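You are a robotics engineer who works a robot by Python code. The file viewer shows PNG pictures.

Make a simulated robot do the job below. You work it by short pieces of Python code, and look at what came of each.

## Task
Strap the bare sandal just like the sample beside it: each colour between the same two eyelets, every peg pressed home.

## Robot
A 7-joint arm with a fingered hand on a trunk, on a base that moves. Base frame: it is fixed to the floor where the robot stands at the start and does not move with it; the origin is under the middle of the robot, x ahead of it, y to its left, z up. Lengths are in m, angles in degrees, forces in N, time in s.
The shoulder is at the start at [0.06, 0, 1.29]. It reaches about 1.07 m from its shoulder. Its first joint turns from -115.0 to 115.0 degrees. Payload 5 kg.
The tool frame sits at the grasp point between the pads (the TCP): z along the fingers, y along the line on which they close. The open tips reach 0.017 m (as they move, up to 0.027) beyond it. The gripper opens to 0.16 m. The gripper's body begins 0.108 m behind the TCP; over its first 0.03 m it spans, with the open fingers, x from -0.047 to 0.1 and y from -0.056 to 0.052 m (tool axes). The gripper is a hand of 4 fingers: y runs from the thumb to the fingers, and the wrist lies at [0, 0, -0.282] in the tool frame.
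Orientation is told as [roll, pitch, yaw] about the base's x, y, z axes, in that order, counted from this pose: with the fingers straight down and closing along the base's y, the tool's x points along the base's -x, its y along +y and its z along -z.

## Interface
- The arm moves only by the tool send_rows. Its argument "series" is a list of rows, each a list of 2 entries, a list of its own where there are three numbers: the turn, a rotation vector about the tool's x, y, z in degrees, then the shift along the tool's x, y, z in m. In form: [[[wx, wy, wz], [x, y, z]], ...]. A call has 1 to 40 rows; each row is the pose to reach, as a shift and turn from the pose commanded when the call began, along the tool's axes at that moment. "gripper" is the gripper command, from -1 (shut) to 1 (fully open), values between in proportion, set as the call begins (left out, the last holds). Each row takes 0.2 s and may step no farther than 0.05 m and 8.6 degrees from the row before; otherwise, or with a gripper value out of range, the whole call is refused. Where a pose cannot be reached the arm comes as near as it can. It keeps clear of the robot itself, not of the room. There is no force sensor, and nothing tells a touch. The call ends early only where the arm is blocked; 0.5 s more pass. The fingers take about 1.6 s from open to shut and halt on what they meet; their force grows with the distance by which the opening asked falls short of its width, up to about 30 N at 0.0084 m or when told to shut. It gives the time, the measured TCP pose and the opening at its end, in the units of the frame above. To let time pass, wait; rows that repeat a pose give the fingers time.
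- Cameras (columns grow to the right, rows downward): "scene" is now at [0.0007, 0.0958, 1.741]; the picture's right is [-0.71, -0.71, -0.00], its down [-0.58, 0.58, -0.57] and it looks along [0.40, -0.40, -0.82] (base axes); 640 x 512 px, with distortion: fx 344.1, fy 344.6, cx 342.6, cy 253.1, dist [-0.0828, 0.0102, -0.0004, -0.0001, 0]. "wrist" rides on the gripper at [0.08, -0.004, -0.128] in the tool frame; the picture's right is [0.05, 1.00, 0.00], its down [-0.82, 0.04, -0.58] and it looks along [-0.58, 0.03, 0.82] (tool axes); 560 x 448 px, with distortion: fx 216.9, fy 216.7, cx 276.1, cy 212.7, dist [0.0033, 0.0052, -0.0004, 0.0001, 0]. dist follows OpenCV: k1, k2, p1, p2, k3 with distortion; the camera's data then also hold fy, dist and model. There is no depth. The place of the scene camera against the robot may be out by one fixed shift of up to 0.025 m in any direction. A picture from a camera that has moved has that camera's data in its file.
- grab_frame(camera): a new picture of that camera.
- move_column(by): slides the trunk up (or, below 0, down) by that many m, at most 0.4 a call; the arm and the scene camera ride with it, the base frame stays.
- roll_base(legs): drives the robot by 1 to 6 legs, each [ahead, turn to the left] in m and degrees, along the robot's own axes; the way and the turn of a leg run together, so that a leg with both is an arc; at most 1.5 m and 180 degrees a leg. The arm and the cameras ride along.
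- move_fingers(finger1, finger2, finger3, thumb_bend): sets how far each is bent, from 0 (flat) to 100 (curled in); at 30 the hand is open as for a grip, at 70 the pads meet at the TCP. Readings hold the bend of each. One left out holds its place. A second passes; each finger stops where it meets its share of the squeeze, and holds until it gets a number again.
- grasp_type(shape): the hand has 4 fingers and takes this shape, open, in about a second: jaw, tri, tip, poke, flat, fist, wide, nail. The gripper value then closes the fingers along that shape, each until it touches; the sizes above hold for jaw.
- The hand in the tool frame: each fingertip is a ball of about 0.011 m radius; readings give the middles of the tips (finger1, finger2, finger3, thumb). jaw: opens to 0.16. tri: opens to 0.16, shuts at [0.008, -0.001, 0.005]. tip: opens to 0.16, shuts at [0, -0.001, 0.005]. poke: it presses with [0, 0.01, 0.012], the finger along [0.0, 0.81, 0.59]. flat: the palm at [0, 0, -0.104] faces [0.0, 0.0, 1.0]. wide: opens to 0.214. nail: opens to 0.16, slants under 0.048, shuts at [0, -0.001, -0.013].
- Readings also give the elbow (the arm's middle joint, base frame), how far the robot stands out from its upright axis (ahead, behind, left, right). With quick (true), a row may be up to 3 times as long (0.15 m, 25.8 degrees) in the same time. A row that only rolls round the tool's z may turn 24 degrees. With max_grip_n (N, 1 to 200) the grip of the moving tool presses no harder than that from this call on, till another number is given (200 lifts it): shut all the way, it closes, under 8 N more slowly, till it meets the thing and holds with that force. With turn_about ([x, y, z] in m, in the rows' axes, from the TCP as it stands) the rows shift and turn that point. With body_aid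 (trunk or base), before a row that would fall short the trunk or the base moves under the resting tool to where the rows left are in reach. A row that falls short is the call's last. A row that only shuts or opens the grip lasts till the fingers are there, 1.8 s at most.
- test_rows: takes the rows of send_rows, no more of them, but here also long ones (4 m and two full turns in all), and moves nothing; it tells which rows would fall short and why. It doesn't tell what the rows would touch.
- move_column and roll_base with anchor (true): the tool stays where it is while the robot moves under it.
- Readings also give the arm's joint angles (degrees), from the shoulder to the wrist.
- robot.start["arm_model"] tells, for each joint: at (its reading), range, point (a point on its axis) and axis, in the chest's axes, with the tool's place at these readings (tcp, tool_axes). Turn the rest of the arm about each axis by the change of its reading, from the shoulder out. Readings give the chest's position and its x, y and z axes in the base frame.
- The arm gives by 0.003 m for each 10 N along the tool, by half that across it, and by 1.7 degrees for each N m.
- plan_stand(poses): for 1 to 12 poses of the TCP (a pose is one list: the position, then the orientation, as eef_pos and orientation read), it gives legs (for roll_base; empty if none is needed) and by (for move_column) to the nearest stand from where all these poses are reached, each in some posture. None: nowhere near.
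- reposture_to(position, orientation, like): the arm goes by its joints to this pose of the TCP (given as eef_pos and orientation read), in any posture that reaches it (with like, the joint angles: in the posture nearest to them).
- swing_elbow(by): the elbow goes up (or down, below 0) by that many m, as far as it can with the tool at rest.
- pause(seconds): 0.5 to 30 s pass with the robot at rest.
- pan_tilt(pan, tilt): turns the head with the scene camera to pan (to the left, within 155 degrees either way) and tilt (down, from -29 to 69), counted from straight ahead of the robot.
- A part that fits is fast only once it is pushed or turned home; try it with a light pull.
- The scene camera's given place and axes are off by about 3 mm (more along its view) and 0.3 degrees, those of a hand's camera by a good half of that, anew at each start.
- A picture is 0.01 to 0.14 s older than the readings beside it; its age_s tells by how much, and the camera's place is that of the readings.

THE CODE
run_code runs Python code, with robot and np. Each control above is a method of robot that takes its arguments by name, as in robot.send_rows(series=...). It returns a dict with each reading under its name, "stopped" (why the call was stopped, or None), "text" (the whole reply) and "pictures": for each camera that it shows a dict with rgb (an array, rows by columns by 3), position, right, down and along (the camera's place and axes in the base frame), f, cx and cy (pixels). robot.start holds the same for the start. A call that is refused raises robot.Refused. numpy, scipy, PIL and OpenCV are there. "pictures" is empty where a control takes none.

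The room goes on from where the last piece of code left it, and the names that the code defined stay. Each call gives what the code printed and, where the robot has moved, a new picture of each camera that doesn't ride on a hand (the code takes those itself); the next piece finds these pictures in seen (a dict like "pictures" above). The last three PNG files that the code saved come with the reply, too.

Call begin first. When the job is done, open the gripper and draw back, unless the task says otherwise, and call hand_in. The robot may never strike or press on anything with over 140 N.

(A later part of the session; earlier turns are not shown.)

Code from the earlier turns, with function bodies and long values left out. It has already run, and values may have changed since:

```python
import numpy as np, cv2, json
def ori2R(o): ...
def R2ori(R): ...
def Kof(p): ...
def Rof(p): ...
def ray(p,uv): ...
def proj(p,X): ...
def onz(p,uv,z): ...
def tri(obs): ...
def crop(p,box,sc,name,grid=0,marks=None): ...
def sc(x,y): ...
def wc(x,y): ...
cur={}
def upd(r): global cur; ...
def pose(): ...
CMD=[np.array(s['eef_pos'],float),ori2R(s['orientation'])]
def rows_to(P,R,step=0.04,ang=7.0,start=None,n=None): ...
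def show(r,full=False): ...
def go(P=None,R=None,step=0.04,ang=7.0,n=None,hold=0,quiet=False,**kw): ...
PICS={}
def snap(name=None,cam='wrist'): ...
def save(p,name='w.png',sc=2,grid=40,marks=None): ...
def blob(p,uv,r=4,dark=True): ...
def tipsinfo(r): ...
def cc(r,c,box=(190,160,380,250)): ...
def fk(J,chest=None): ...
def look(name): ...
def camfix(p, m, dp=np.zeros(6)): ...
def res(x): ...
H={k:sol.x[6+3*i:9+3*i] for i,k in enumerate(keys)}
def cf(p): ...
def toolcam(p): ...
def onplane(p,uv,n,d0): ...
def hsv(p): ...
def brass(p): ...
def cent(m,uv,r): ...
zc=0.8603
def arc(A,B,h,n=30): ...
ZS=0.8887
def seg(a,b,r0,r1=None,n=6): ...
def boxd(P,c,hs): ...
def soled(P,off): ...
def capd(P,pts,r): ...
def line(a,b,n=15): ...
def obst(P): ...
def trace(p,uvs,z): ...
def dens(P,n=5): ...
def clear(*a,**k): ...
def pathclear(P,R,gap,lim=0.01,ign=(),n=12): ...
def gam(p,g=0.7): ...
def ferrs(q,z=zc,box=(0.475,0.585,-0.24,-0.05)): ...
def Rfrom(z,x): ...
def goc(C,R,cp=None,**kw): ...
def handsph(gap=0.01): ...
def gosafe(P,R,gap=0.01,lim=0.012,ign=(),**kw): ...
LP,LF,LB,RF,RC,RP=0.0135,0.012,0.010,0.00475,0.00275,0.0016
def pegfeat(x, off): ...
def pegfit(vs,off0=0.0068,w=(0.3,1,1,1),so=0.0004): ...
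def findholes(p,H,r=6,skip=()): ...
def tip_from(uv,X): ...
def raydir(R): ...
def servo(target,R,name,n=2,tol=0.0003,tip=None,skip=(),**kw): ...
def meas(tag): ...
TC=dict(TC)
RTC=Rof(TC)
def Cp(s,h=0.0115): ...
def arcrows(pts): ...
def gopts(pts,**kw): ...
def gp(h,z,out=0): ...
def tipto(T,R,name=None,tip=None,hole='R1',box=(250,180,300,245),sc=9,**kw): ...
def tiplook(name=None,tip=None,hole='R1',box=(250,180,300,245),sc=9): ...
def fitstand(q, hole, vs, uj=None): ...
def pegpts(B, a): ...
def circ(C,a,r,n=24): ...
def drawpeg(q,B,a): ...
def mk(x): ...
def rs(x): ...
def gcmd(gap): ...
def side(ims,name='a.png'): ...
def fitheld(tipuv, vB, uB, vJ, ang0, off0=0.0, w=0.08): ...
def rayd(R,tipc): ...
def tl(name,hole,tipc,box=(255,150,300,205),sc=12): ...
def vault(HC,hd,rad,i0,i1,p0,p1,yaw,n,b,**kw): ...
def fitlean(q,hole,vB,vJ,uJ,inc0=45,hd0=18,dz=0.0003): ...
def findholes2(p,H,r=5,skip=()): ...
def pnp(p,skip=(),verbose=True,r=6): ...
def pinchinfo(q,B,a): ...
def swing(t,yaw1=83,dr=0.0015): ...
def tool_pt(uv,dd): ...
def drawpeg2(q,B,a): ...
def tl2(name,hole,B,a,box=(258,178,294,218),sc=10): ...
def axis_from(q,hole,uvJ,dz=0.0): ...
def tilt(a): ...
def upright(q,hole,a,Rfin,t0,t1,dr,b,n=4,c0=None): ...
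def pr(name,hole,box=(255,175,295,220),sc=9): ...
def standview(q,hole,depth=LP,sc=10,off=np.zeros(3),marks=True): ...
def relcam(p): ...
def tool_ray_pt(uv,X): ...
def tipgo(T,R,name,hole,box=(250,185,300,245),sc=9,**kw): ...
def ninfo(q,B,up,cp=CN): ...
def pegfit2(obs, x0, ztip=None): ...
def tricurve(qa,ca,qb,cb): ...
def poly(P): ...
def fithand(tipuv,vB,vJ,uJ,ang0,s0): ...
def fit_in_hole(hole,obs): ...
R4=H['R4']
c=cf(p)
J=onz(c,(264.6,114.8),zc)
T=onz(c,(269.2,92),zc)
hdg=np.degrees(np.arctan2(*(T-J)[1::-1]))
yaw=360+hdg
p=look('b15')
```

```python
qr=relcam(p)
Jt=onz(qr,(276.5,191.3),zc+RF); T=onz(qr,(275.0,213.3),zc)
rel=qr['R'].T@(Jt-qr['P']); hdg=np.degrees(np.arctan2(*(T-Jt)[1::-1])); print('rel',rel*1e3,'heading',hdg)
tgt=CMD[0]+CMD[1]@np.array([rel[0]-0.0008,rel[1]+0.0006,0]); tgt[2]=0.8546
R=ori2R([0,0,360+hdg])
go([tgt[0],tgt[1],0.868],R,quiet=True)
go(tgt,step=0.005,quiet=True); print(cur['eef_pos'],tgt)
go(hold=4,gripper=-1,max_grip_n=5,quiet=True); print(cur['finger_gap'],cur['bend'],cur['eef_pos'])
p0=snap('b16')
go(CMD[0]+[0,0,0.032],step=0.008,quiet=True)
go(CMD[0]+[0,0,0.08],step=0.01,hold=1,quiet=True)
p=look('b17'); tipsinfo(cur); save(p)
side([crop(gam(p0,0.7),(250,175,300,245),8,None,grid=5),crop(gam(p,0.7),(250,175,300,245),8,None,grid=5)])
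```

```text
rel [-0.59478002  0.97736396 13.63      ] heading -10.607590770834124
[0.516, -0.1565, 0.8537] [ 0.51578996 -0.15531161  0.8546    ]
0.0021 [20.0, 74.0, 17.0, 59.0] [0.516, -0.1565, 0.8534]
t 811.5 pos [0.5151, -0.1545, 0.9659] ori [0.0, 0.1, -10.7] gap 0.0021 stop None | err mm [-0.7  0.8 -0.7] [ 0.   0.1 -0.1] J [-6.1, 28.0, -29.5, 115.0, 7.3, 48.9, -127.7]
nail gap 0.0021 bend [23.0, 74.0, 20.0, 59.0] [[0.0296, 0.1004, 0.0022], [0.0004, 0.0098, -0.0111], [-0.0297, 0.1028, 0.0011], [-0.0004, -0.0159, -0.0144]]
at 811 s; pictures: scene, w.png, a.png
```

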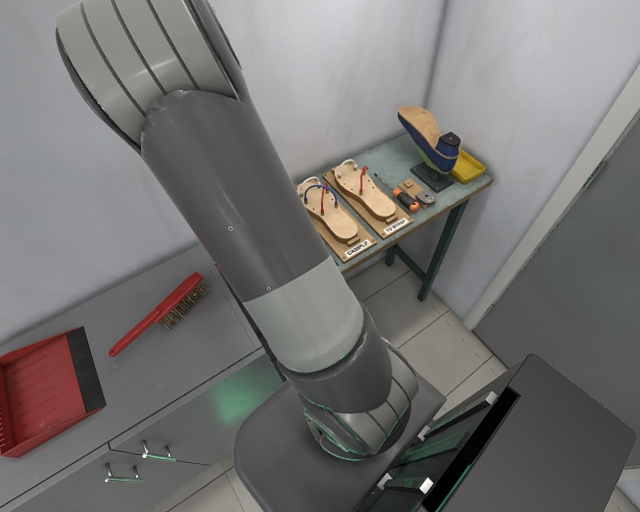

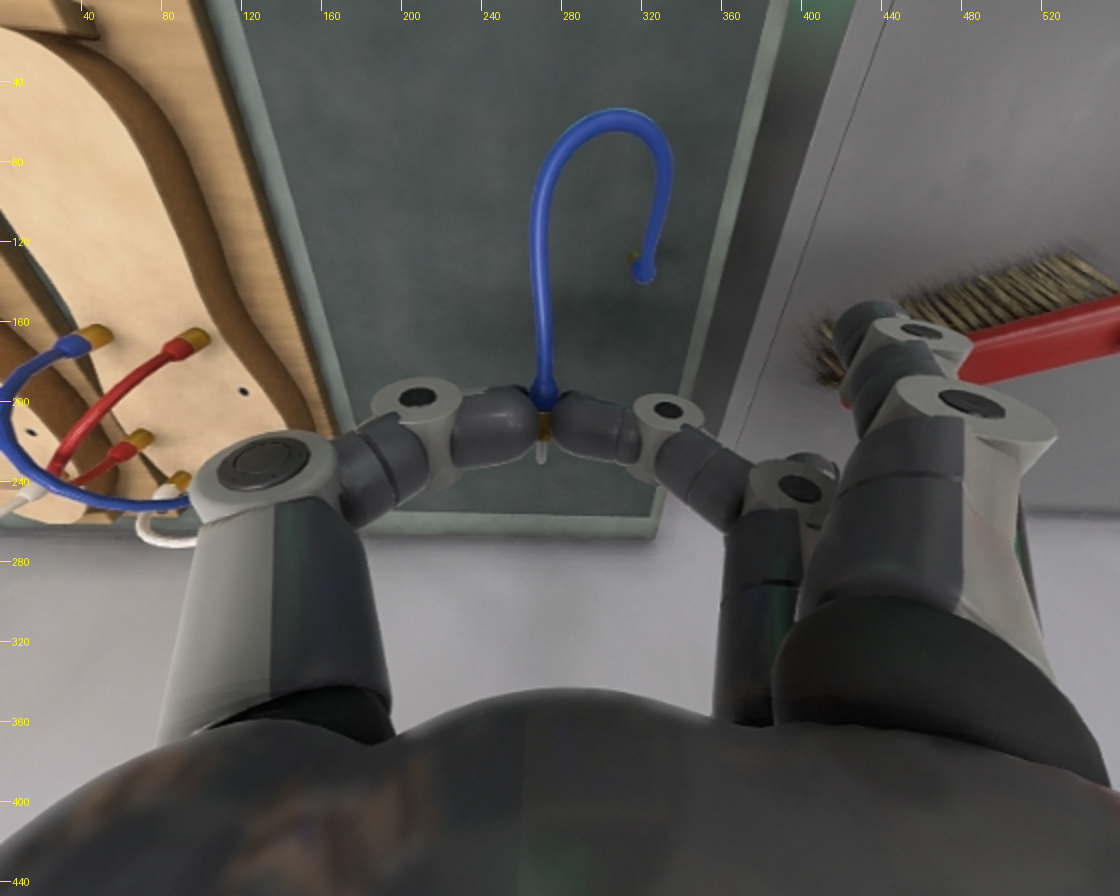

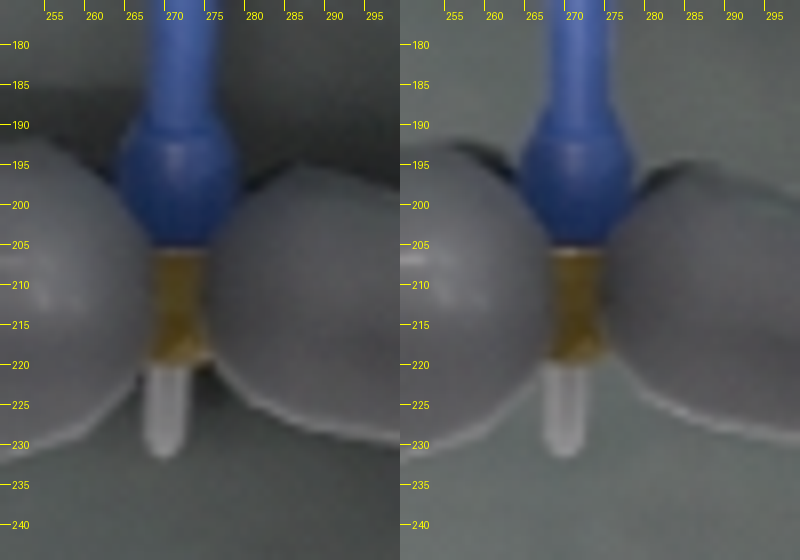

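```python
import inspect
p=look('b_res')
print(cur['eef_pos'],cur['orientation'],cur.get('joint_angles'), cur.keys())
save(p,'w.png')
im=crop(gam(p),(235,165,315,250),9,'c.png',grid=10)
s=snap('s_res','scene'); save(s,'s.png')
print(TC, RTC)
```

```text
t 812.0 pos [0.5151, -0.1545, 0.9659] ori [0.0, 0.1, -10.7] gap 0.0021 stop None | err mm [-0.7  0.8 -0.7] [ 0.   0.1 -0.1] J [-6.1, 28.0, -29.5, 115.0, 7.3, 48.9, -127.7]
[0.5151, -0.1545, 0.9659] [0.0, 0.1, -10.7] None dict_keys(['stopped', 'text', 'time', 'eef_pos', 'orientation', 'finger_gap', 'shape', 'bend', 'fingertips', 'joint angles', 'elbow', 'trunk travel left (down, up)', 'robot x, y, heading', 'stands out', 'chest position', 'chest axes', 'head pan, tilt', 'pictures'])
{'position': array([ 0.07956077, -0.00344384, -0.12859688]), 'right': array([5.24239652e-02, 9.98622817e-01, 6.07916267e-04]), 'down': array([-0.81719754,  0.04324928, -0.57472893]), 'along': array([-0.57396533,  0.02963249,  0.81834072]), 'f': 216.9, 'cx': 276.1, 'cy': 212.7, 'fy': 216.7, 'dist': array([ 0.0033,  0.0052, -0.0004,  0.0001,  0.    ]), 'model': 'radial', 'age_s': 0.047, 'rgb': array([[[155, 152, 152],
        [158, 154, 154],
        [159, 154, 154],
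        ...,
        [150, 146, 146],
        [149, 146, 146],
        [150, 148, 147]],

       [[158, 153, 153],
        [158, 154, 153],
        [158, 153, 153],
        ...,
        [148, 145, 144],
        [148, 145, 144],
        [149, 147, 145]],

       [[158, 153, 154],
        [158, 154, 154],
        [159, 154, 154],
        ...,
        [150, 146, 146],
        [149, 146, 145],
        [150, 147, 145]],

       ...,

       [[ 94,  94,  99],
        [ 94,  94,  99],
        [ 94,  94,  99],
        ...,
        [117, 113, 113],
        [118, 114, 114],
        [117, 113, 113]],

       [[ 95,  94, 100],
        [ 95,  94, 100],
        [ 95,  94, 100],
        ...,
        [117, 113, 113],
        [118, 114, 114],
        [118, 113, 114]],

       [[ 96,  94, 101],
        [ 94,  93,  99],
        [ 94,  94,  99],
        ...,
        [119, 114, 115],
        [118, 113, 114],
        [118, 113, 114]]], shape=(448, 560, 3), dtype=uint8), 'tcp': (array([ 0.5504, -0.4892,  0.9404]), array([[ 0.56635729, -0.15956952,  0.80856477],
       [-0.09071574, -0.98718619, -0.13127867],
       [ 0.81915204,  0.00100108, -0.57357556]])), 'cmd': (array([ 0.55, -0.49,  0.94]), array([[ 0.56651476, -0.15643447,  0.80906692],
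       [-0.08972712, -0.98768834, -0.12814361],
       [ 0.81915204,  0.        , -0.57357644]])), 'tips': [[0.0302, 0.1254, -0.0151], [0.0003, 0.0344, 0.0059], [-0.0298, 0.1215, -0.0131], [-0.0006, -0.0371, 0.0035]]} [[ 5.24237928e-02 -8.17199144e-01 -5.73966292e-01]
 [ 9.98624743e-01  4.32495667e-02  2.96327291e-02]
 [ 6.07952639e-04 -5.74730401e-01  8.18342591e-01]]
at 812 s; pictures: scene, w.png, c.png, s.png
```

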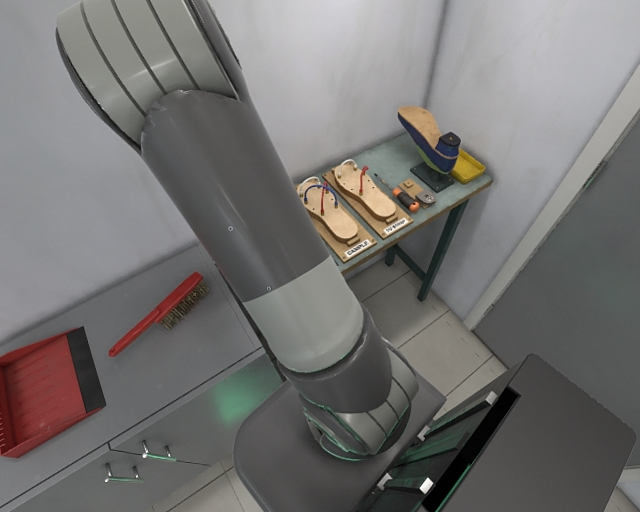

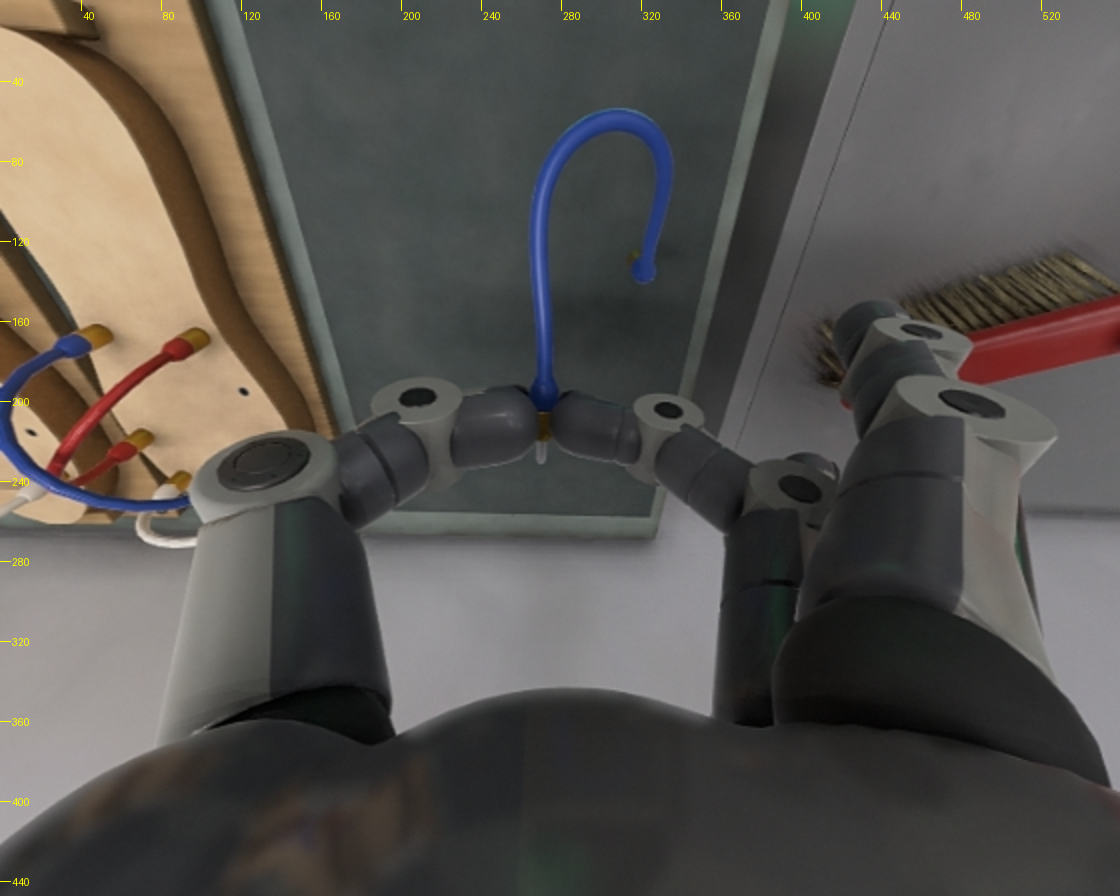

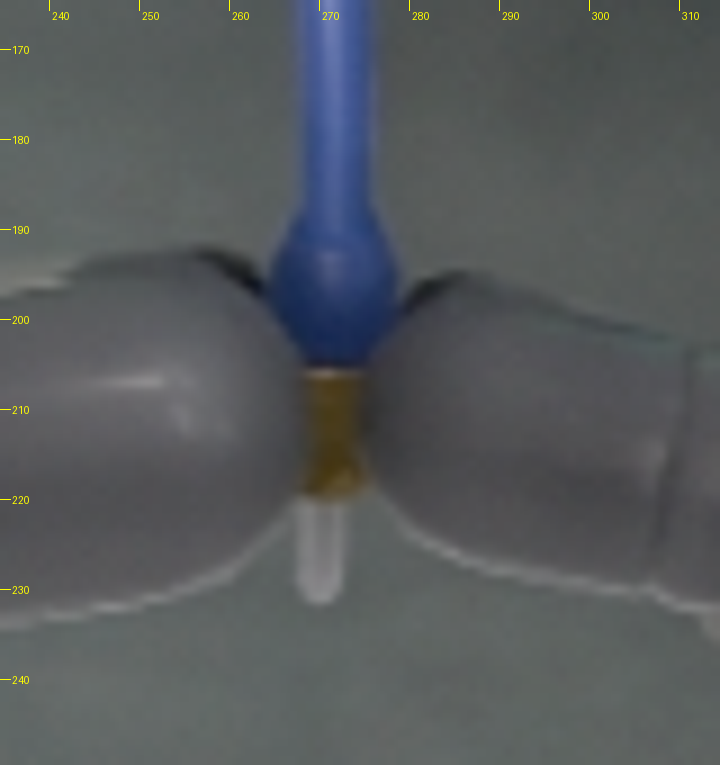

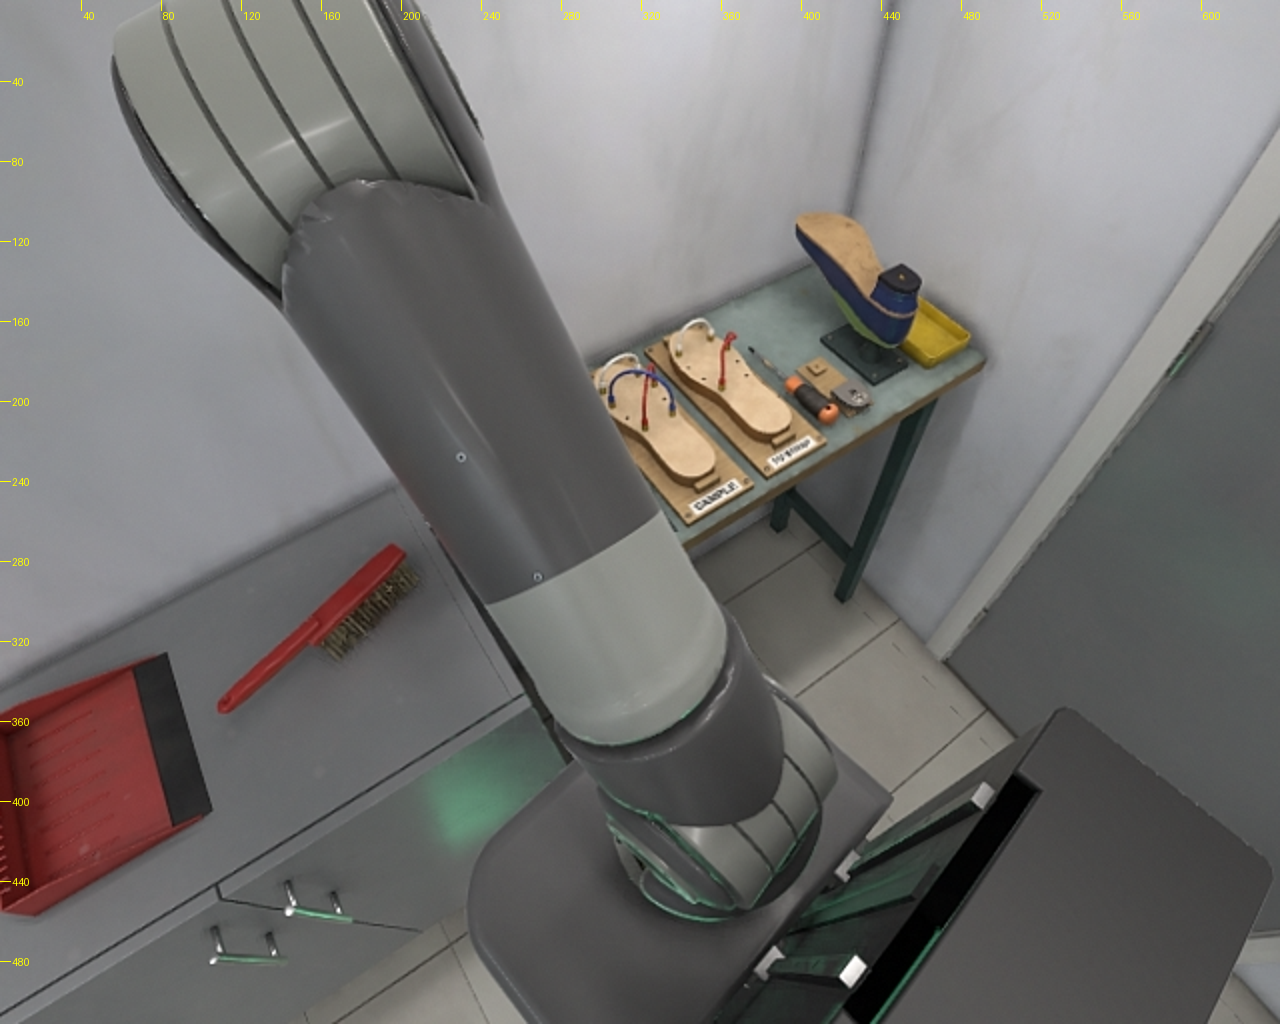

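```python
print(pegfit([191,205.7,219.8,231.7]))
for P,o in [((0.50,-0.16,1.03),[0,0,340]),((0.48,-0.20,1.07),[0,10,290]),((0.44,-0.32,1.09),[0,35,230]),((0.44,-0.50,1.06),[0,62,194])]:
    print(P,o,clear(np.array(P),ori2R(o),0.005))
go(np.array((0.50,-0.16,1.03)),[0,0,340],step=0.015,ang=4)
go(np.array((0.48,-0.20,1.07)),[0,10,290],step=0.015,ang=4)
p=look('b_c1'); save(p,'w.png')
```

```text
pivot 0.6 s 9.9 off 6.8 res [-1.1 -0.2  0.6 -0.3]
(array([-0.00984967,  0.        , -0.00555739]), array([-0.99994   ,  0.        ,  0.01095428]))
(0.5, -0.16, 1.03) [0, 0, 340] []
(0.48, -0.2, 1.07) [0, 10, 290] []
(0.44, -0.32, 1.09) [0, 35, 230] []
(0.44, -0.5, 1.06) [0, 62, 194] []
t 813.6 pos [0.5014, -0.1591, 1.0295] ori [-0.2, 0.0, -20.0] gap 0.002 stop None | err mm [ 1.4  0.9 -0.5] [-0.2  0.1 -0. ] J [-10.1, 20.3, -34.6, 115.2, -0.4, 57.2, -118.0]
t 817.0 pos [0.4813, -0.1995, 1.0698] ori [-0.1, 10.0, -69.9] gap 0.002 stop None | err mm [ 1.3  0.5 -0.2] [-0.   0.1  0.1] J [-7.6, 24.2, -45.1, 107.2, 2.6, 78.2, -90.5]
t 817.9 pos [0.4812, -0.1996, 1.0698] ori [-0.1, 10.0, -69.7] gap 0.002 stop None | err mm [ 1.2  0.4 -0.2] [-0.   0.1  0.3] J [-7.7, 24.2, -45.1, 107.2, 2.5, 78.1, -90.5]
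at 818 s; pictures: scene, w.png
```

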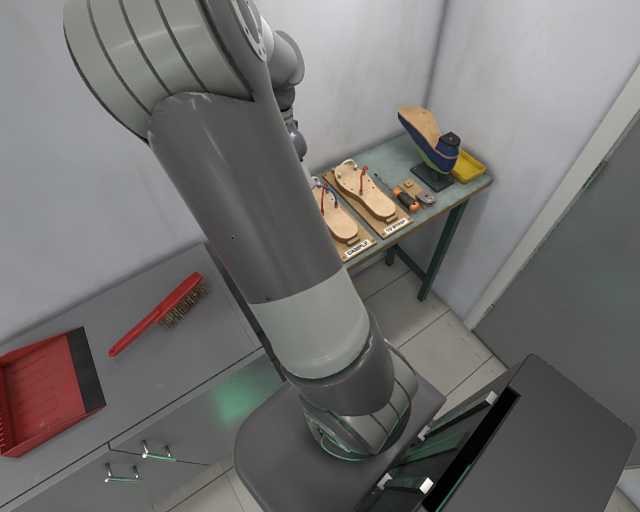

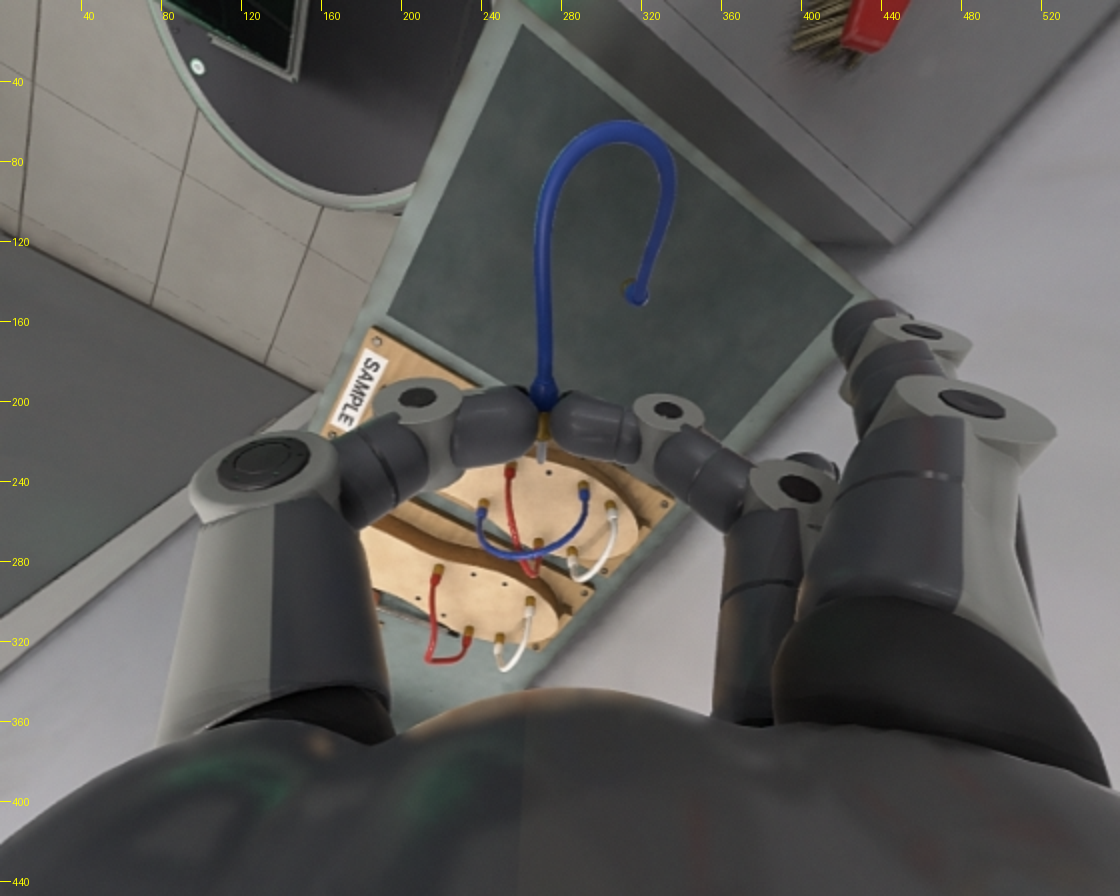

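```python
go(np.array((0.44,-0.32,1.09)),[0,35,230],step=0.015,ang=4)
go(np.array((0.44,-0.50,1.06)),[0,62,196],step=0.015,ang=4)
upd(robot.pause(seconds=1.0))
p=look('b_c2'); save(p,'w.png')
im=crop(gam(p),(235,165,315,250),9,'c.png',grid=10)
```

```text
t 821.8 pos [0.4412, -0.3194, 1.0899] ori [0.4, 35.0, -130.2] gap 0.002 stop None | err mm [ 1.2  0.6 -0.1] [-0.2 -0.3 -0.4] J [18.1, 32.0, -51.2, 105.0, 24.7, 99.4, -81.1]
t 825.4 pos [0.439, -0.5006, 1.0609] ori [0.1, 61.7, -164.1] gap 0.002 stop None | err mm [-1.  -0.6  0.9] [-0.1  0.3 -0.2] J [45.8, 50.3, -42.7, 95.1, 53.0, 114.6, -85.6]
t 827.3 pos [0.439, -0.5004, 1.0608] ori [0.1, 61.6, -164.1] gap 0.002 stop None | err mm [-1.  -0.4  0.8] [-0.2  0.4 -0.2] J [45.7, 50.3, -42.7, 95.1, 53.0, 114.5, -85.6]
at 827 s; pictures: scene, w.png, c.png
```

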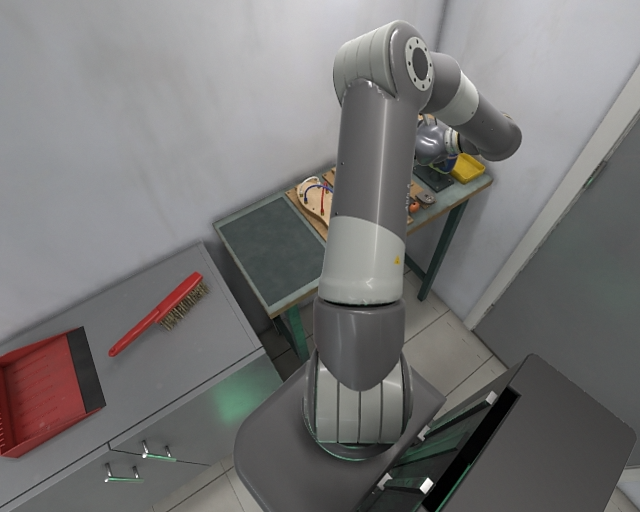

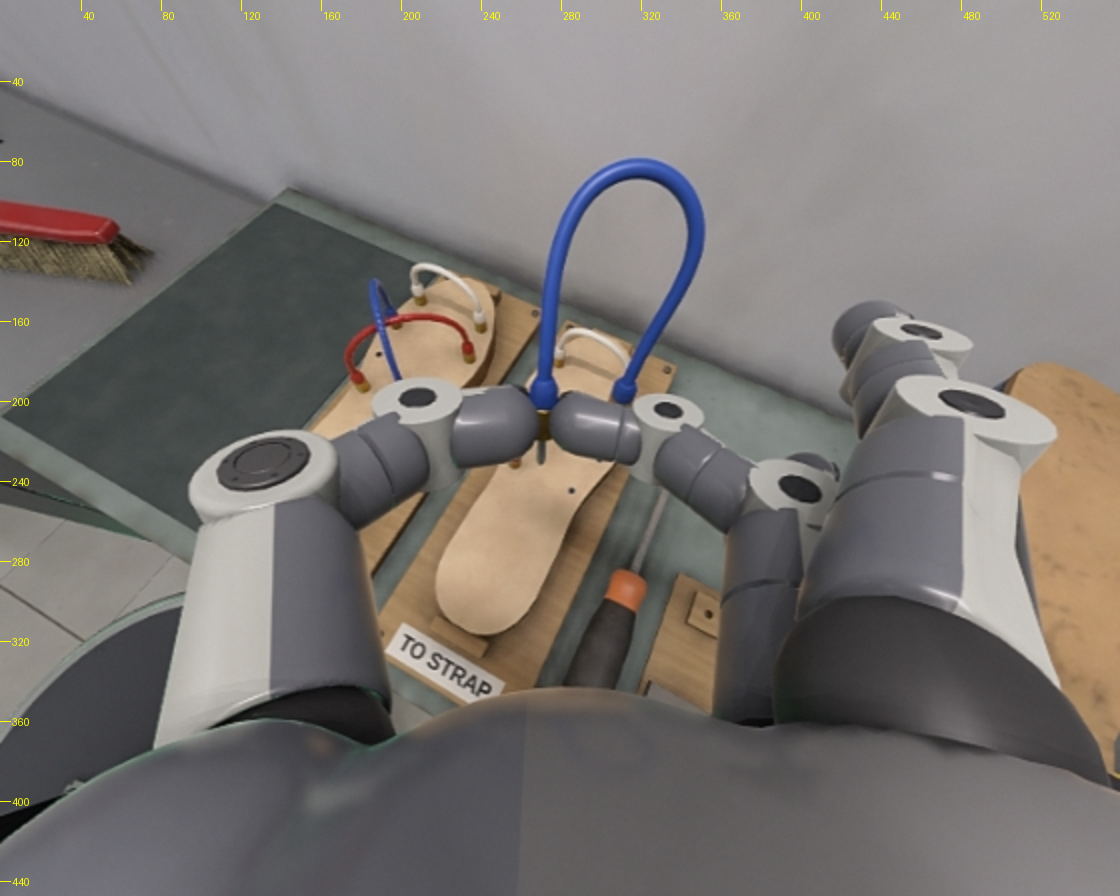

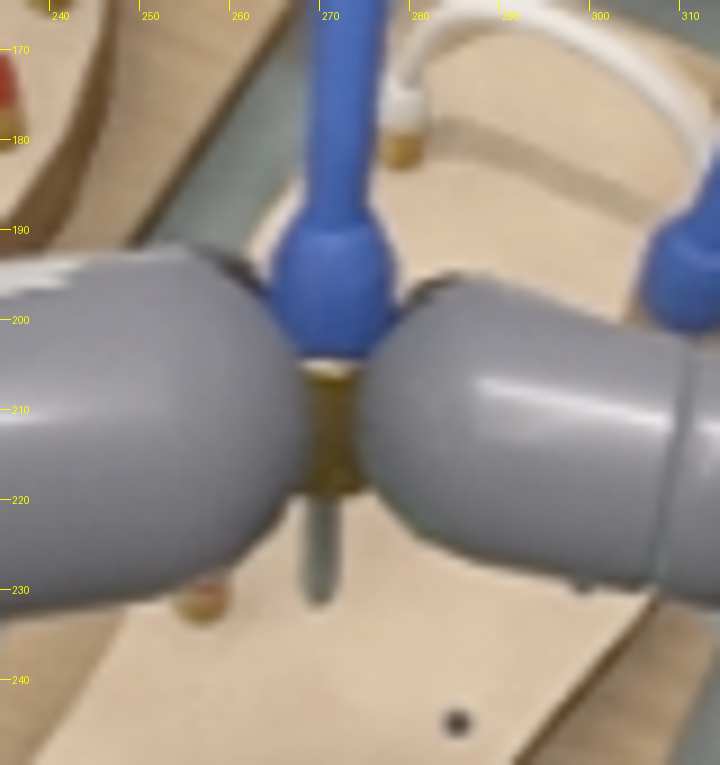

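```python
Bt,at=pegfit([191,205.5,219.7,231.6])
Xt=Bt+at*(LP-RP)
TIP=tool_ray_pt((269.8,229.6),Xt); print('TIP',TIP,Xt)
Rc=CMD[1]; tipw=CMD[0]+Rc@TIP
for d in (0.17,0.18,0.19):
    X=p['position']+ray(p,(311,195))*d
    print(d,(X-tipw).round(4))
R4=np.array(H['R4']) if len(H['R4'])==3 else np.array([*H['R4'],ZS]); print(R4)
for yaw in (185,190,196,205,215):
  for pit in (66,70,74):
    R=ori2R([0,pit,yaw]); P=R4+[0,0,-0.002]-R@TIP
    print(yaw,pit,P.round(3),clear(P,R,0.005), 'open', clear(P+R@[0,0,0.007],R,0.02))
```

```text
pivot 0.5 s 9.8 off 6.8 res [-1.3 -0.2  0.6 -0.3]
TIP [-0.02197583 -0.00280875 -0.00573191] [-0.02163256  0.         -0.00546276]
Traceback (most recent call last):
  File "code183", line 6, in <module>
    X=p['position']+ray(p,(311,195))*d
                    ~~~~~~~~~~~~~~~~^~
TypeError: can't multiply sequence by non-int of type 'float'
at 827 s; pictures: none, as the robot has not moved
```

```python
o,dv=ray(p,(311,195))
for d in (0.17,0.18,0.19):
    X=o+dv*d
    print(d,(X-tipw).round(4))
print(H['R4'],R4)
for yaw in (185,190,196,205,215):
  for pit in (66,70,74):
    R=ori2R([0,pit,yaw]); P=R4+[0,0,-0.002]-R@TIP
    print(yaw,pit,P.round(3),clear(P,R,0.005), 'open', clear(P+R@[0,0,0.007],R,0.02))
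```

```text
0.17 [ 0.0337 -0.0214  0.0077]
0.18 [ 0.0392 -0.0218 -0.0007]
0.19 [ 0.0446 -0.0221 -0.0091]
[ 0.46938652 -0.51506255  0.88857726] [ 0.46938652 -0.51506255  0.88857726]
185 66 [ 0.484 -0.517  0.904] [(-1.1, 'f3', 'block'), (3.1, 'th', 'red'), (8.4, 'th', 'sole'), (8.8, 'f3', 'handle'), (9.8, 'f3', 'bench'), (10.7, 'f2', 'sole'), (18.3, 'f3', 'shaft')] open [(-5.7, 'th', 'red'), (-0.7, 'f3', 'block'), (5.6, 'th', 'sole'), (6.1, 'f3', 'handle'), (7.0, 'f3', 'bench'), (9.6, 'f2', 'sole'), (15.7, 'f3', 'shaft'), (17.7, 'palm', 'sole')]
185 70 [ 0.482 -0.517  0.905] [(-2.3, 'f3', 'block'), (4.8, 'th', 'red'), (5.9, 'f3', 'handle'), (8.5, 'th', 'sole'), (10.1, 'f3', 'bench'), (11.1, 'f2', 'sole'), (16.1, 'palm', 'handle'), (16.1, 'palm', 'sole'), (17.3, 'f3', 'shaft')] open [(-4.1, 'th', 'red'), (-1.9, 'f3', 'block'), (3.1, 'f3', 'handle'), (6.1, 'th', 'sole'), (7.7, 'f3', 'bench'), (10.4, 'f2', 'sole'), (12.6, 'palm', 'sole'), (13.6, 'palm', 'handle'), (14.9, 'f3', 'shaft')]
185 74 [ 0.481 -0.517  0.906] [(-3.9, 'f3', 'block'), (2.7, 'f3', 'handle'), (6.4, 'th', 'red'), (8.0, 'palm', 'handle'), (8.5, 'th', 'sole'), (10.2, 'palm', 'sole'), (10.4, 'f3', 'bench'), (11.3, 'f2', 'sole'), (15.5, 'f3', 'shaft')] open [(-3.2, 'f3', 'block'), (-2.4, 'th', 'red'), (0.2, 'f3', 'handle'), (6.0, 'palm', 'handle'), (6.5, 'palm', 'sole'), (6.6, 'th', 'sole'), (8.5, 'f3', 'bench'), (11.2, 'f2', 'sole'), (12.7, 'f3', 'shaft')]
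190 66 [ 0.484 -0.515  0.904] [(1.8, 'f3', 'block'), (6.1, 'th', 'red'), (8.4, 'th', 'sole'), (9.8, 'f3', 'bench'), (10.5, 'f2', 'sole'), (10.9, 'f3', 'handle'), (18.5, 'f3', 'shaft')] open [(-2.0, 'th', 'red'), (2.3, 'f3', 'block'), (5.6, 'th', 'sole'), (7.0, 'f3', 'bench'), (8.7, 'f3', 'handle'), (8.8, 'f2', 'sole'), (15.3, 'f3', 'shaft')]
190 70 [ 0.483 -0.516  0.905] [(0.0, 'f3', 'block'), (7.7, 'f3', 'handle'), (7.9, 'th', 'red'), (8.5, 'th', 'sole'), (10.1, 'f3', 'bench'), (10.8, 'f2', 'sole'), (17.5, 'f3', 'shaft'), (17.5, 'palm', 'handle')] open [(-0.4, 'th', 'red'), (0.5, 'f3', 'block'), (5.8, 'f3', 'handle'), (6.1, 'th', 'sole'), (7.7, 'f3', 'bench'), (9.7, 'f2', 'sole'), (14.6, 'f3', 'shaft'), (14.6, 'palm', 'handle'), (18.3, 'palm', 'sole')]
190 74 [ 0.481 -0.516  0.906] [(-1.7, 'f3', 'block'), (4.6, 'f3', 'handle'), (8.5, 'th', 'sole'), (9.6, 'th', 'red'), (9.8, 'palm', 'handle'), (10.4, 'f3', 'bench'), (11.1, 'f2', 'sole'), (16.5, 'f3', 'shaft'), (17.4, 'palm', 'block'), (17.4, 'palm', 'sole')] open [(-1.4, 'f3', 'block'), (1.3, 'th', 'red'), (2.5, 'f3', 'handle'), (6.6, 'th', 'sole'), (7.4, 'palm', 'handle'), (8.5, 'f3', 'bench'), (10.5, 'f2', 'sole'), (13.6, 'palm', 'sole'), (13.9, 'f3', 'shaft'), (16.7, 'palm', 'block')]
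196 66 [ 0.484 -0.514  0.904] [(5.3, 'f3', 'block'), (8.4, 'th', 'sole'), (9.8, 'f3', 'bench'), (9.9, 'th', 'red'), (10.3, 'f2', 'sole'), (14.3, 'f3', 'handle'), (16.8, 'f3', 'shaft')] open [(2.4, 'th', 'red'), (5.6, 'f3', 'block'), (5.6, 'th', 'sole'), (7.0, 'f3', 'bench'), (8.0, 'f2', 'sole'), (12.1, 'f3', 'handle'), (13.1, 'f3', 'shaft')]
196 70 [ 0.483 -0.514  0.905] [(3.1, 'f3', 'block'), (8.5, 'th', 'sole'), (10.1, 'f3', 'bench'), (10.6, 'f2', 'sole'), (11.2, 'f3', 'handle'), (11.7, 'th', 'red'), (16.7, 'f3', 'shaft'), (17.0, 'palm', 'handle')] open [(3.3, 'f3', 'block'), (4.1, 'th', 'red'), (6.1, 'th', 'sole'), (7.7, 'f3', 'bench'), (8.8, 'f3', 'handle'), (8.9, 'f2', 'sole'), (13.2, 'f3', 'shaft'), (15.4, 'palm', 'handle')]
196 74 [ 0.481 -0.515  0.906] [(0.2, 'f3', 'block'), (7.8, 'f3', 'handle'), (8.5, 'th', 'sole'), (8.9, 'palm', 'handle'), (10.4, 'f3', 'bench'), (10.9, 'f2', 'sole'), (13.4, 'th', 'red'), (14.3, 'palm', 'block'), (16.0, 'f3', 'shaft')] open [(1.2, 'f3', 'block'), (5.7, 'f3', 'handle'), (5.8, 'th', 'red'), (6.6, 'th', 'sole'), (7.8, 'palm', 'handle'), (8.5, 'f3', 'bench'), (9.7, 'f2', 'sole'), (12.8, 'f3', 'shaft'), (13.1, 'palm', 'block')]
205 66 [ 0.483 -0.512  0.904] [(8.4, 'th', 'sole'), (9.8, 'f3', 'bench'), (10.0, 'f2', 'sole'), (10.1, 'f3', 'block'), (10.4, 'f3', 'shaft'), (15.5, 'th', 'red')] open [(5.6, 'th', 'sole'), (6.1, 'f3', 'shaft'), (7.0, 'f3', 'bench'), (7.3, 'f2', 'sole'), (7.8, 'th', 'red'), (9.2, 'f3', 'block'), (17.9, 'f3', 'handle')]
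205 70 [ 0.482 -0.512  0.905] [(6.6, 'f3', 'block'), (8.5, 'th', 'sole'), (10.1, 'f3', 'bench'), (10.3, 'f2', 'sole'), (10.4, 'f3', 'shaft'), (16.0, 'palm', 'handle'), (16.9, 'f3', 'handle'), (17.3, 'th', 'red')] open [(5.7, 'f3', 'block'), (6.1, 'th', 'sole'), (6.3, 'f3', 'shaft'), (7.7, 'f3', 'bench'), (8.0, 'f2', 'sole'), (9.1, 'th', 'red'), (13.4, 'palm', 'handle'), (14.4, 'f3', 'handle'), (19.4, 'palm', 'block')]
205 74 [ 0.481 -0.513  0.906] [(2.8, 'f3', 'block'), (8.1, 'palm', 'handle'), (8.5, 'th', 'sole'), (10.4, 'f3', 'bench'), (10.5, 'f2', 'sole'), (10.5, 'f3', 'shaft'), (13.3, 'f3', 'handle'), (13.7, 'palm', 'block'), (19.2, 'th', 'red')] open [(2.3, 'f3', 'block'), (5.9, 'palm', 'handle'), (6.6, 'th', 'sole'), (6.7, 'f3', 'shaft'), (8.5, 'f3', 'bench'), (8.7, 'f2', 'sole'), (10.5, 'th', 'red'), (11.0, 'f3', 'handle'), (11.8, 'palm', 'block')]
215 66 [ 0.483 -0.509  0.904] [(-1.7, 'wrist', 'shoe'), (-0.2, 'palm', 'shoe'), (4.5, 'f3', 'shaft'), (8.4, 'th', 'sole'), (9.8, 'f3', 'bench'), (10.0, 'f2', 'sole'), (14.8, 'f3', 'block')] open [(-1.9, 'wrist', 'shoe'), (2.0, 'f3', 'shaft'), (4.0, 'palm', 'shoe'), (5.6, 'th', 'sole'), (7.0, 'f3', 'bench'), (7.2, 'f2', 'sole'), (11.8, 'th', 'red'), (14.1, 'f3', 'block'), (19.9, 'f2', 'red')]
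215 70 [ 0.482 -0.51   0.905] [(-6.2, 'wrist', 'shoe'), (0.3, 'palm', 'shoe'), (4.7, 'f3', 'shaft'), (8.5, 'th', 'sole'), (10.1, 'f3', 'bench'), (10.2, 'f2', 'sole'), (10.2, 'f3', 'block'), (16.3, 'palm', 'handle')] open [(-6.4, 'wrist', 'shoe'), (2.9, 'f3', 'shaft'), (4.5, 'palm', 'shoe'), (6.1, 'th', 'sole'), (7.7, 'f3', 'bench'), (7.8, 'f2', 'sole'), (10.1, 'f3', 'block'), (13.1, 'th', 'red'), (14.9, 'palm', 'handle'), (19.4, 'palm', 'block')]
215 74 [ 0.48  -0.511  0.906] [(-8.4, 'wrist', 'shoe'), (-0.2, 'palm', 'shoe'), (4.9, 'f3', 'shaft'), (5.7, 'f3', 'block'), (8.1, 'palm', 'handle'), (8.5, 'th', 'sole'), (10.3, 'f2', 'sole'), (10.4, 'f3', 'bench'), (13.7, 'palm', 'block')] open [(-8.6, 'wrist', 'shoe'), (3.8, 'f3', 'shaft'), (4.0, 'palm', 'shoe'), (5.5, 'f3', 'block'), (6.6, 'th', 'sole'), (7.1, 'palm', 'handle'), (8.3, 'f2', 'sole'), (8.5, 'f3', 'bench'), (11.8, 'palm', 'block'), (14.4, 'th', 'red'), (18.2, 'f3', 'handle')]
at 827 s; pictures: none, as the robot has not moved
```

```python
Rb=ori2R([0,68,197])
d=rayd(Rb,TIP); print(d)
b=np.array([0.0003,-0.0009,0.0002])
T=R4+np.array([-0.02,-0.012,0.10])
P=T-Rb@TIP; print(pathclear(P,Rb,0.005))
go(P,Rb,step=0.012,ang=3)
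T=R4+np.array([-0.026,-0.012,0.052])
P=T-Rb@TIP; print(pathclear(P,Rb,0.005))
go(P,Rb,step=0.008,ang=3)
upd(robot.pause(seconds=0.8))
p=look('b_a1'); save(p,'w.png')
try:
    q=pnp(p)
except Exception as e: print(e)
im=crop(gam(p),(230,150,350,270),8,'c.png',grid=10)
```

```text
[ 0.45643463  0.13537954 -0.87939741]
{}
t 828.9 pos [0.4633, -0.5246, 1.0076] ori [-0.2, 68.1, -163.0] gap 0.002 stop None | err mm [0.1 1.2 0.8] [ 0.1 -0.1  0.2] J [51.5, 60.8, -36.4, 85.6, 57.1, 118.5, -89.7]
{}
t 830.9 pos [0.4589, -0.5251, 0.9574] ori [-0.1, 68.1, -162.9] gap 0.002 stop None | err mm [ 1.7  0.7 -1.4] [ 0.1 -0.1  0.2] J [53.4, 65.4, -34.2, 84.0, 58.8, 116.9, -92.1]
t 832.6 pos [0.4588, -0.525, 0.9576] ori [-0.1, 68.0, -163.0] gap 0.002 stop None | err mm [ 1.6  0.8 -1.2] [0.  0.  0.1] J [53.3, 65.4, -34.3, 84.1, 58.9, 116.9, -92.1]
  pnp ['L3', 'L2'] d mm [ 0.91 -0.37  0.51] deg [ 0.   -0.04 -0.07] max res 0.06
at 833 s; pictures: scene, w.png, c.png
```

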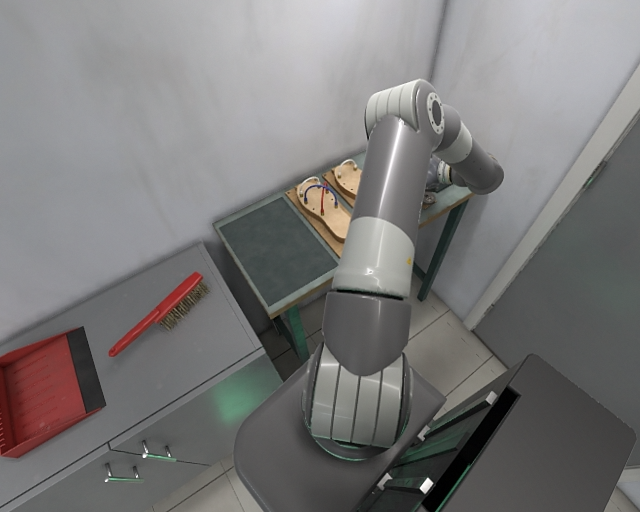

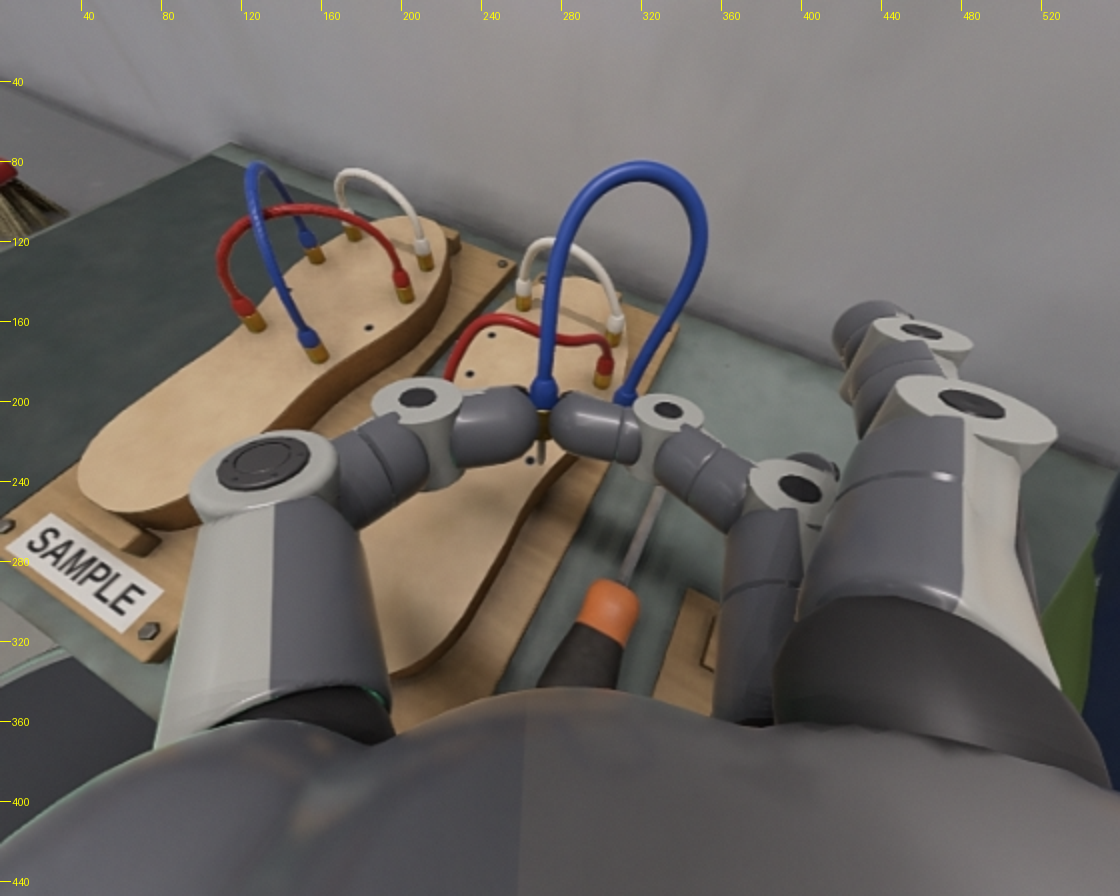

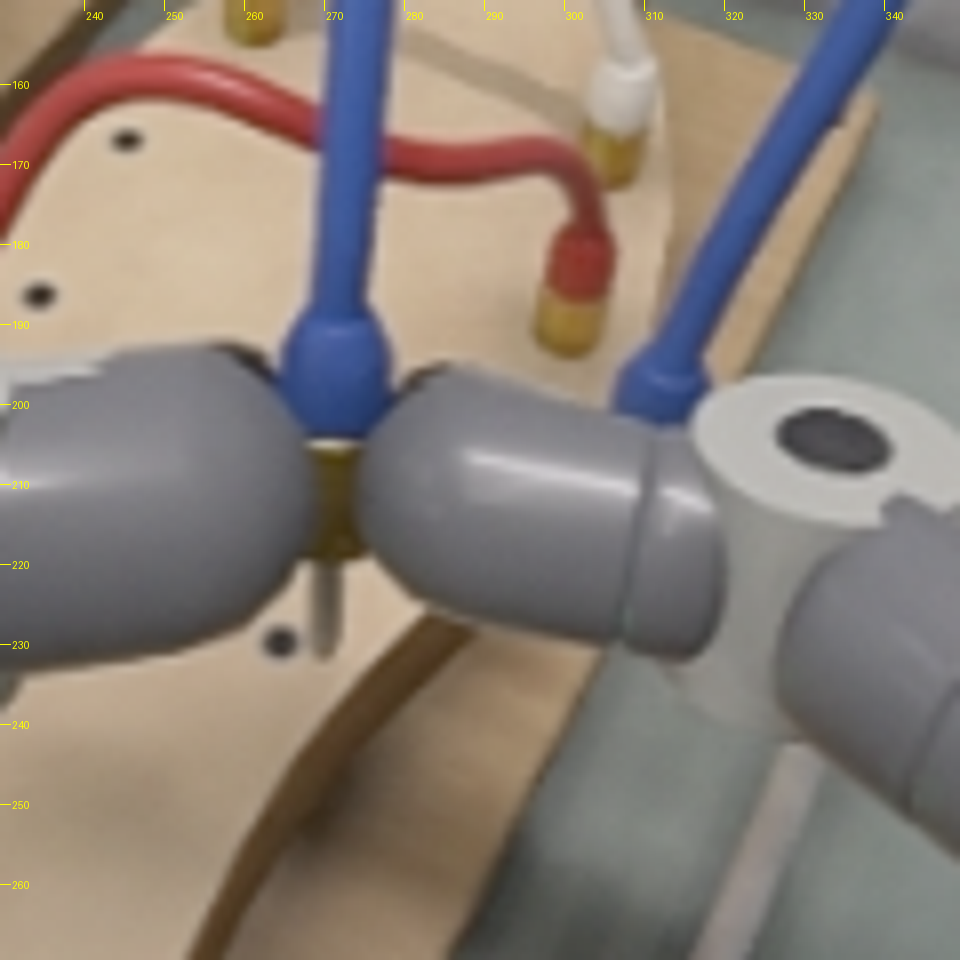

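```python
yv=Rb[:,1]  # toward fingers (right)
r=tipgo(R4-d*0.030+yv*0.006,Rb,'b_a2','R4',step=0.006)
p=PICS['b_a2']; save(p,'w.png')
print(type(r))
im=crop(gam(p),(230,150,350,270),8,'c.png',grid=10)
```

```text
pnp ['L3', 'L2'] d mm [0.65 0.17 0.7 ] deg [ 0.02 -0.01 -0.05] max res 0.05
 tip-hole [-11.9 -10.3  26.8] miss [ 2.  -6.1] hole px [262.4 229.5] bias [ 0.4 -1.4  0.7] gap 0.002 [-0.1, 68.0, -163.0]
<class 'tuple'>
at 835 s; pictures: scene, w.png, c.png
```

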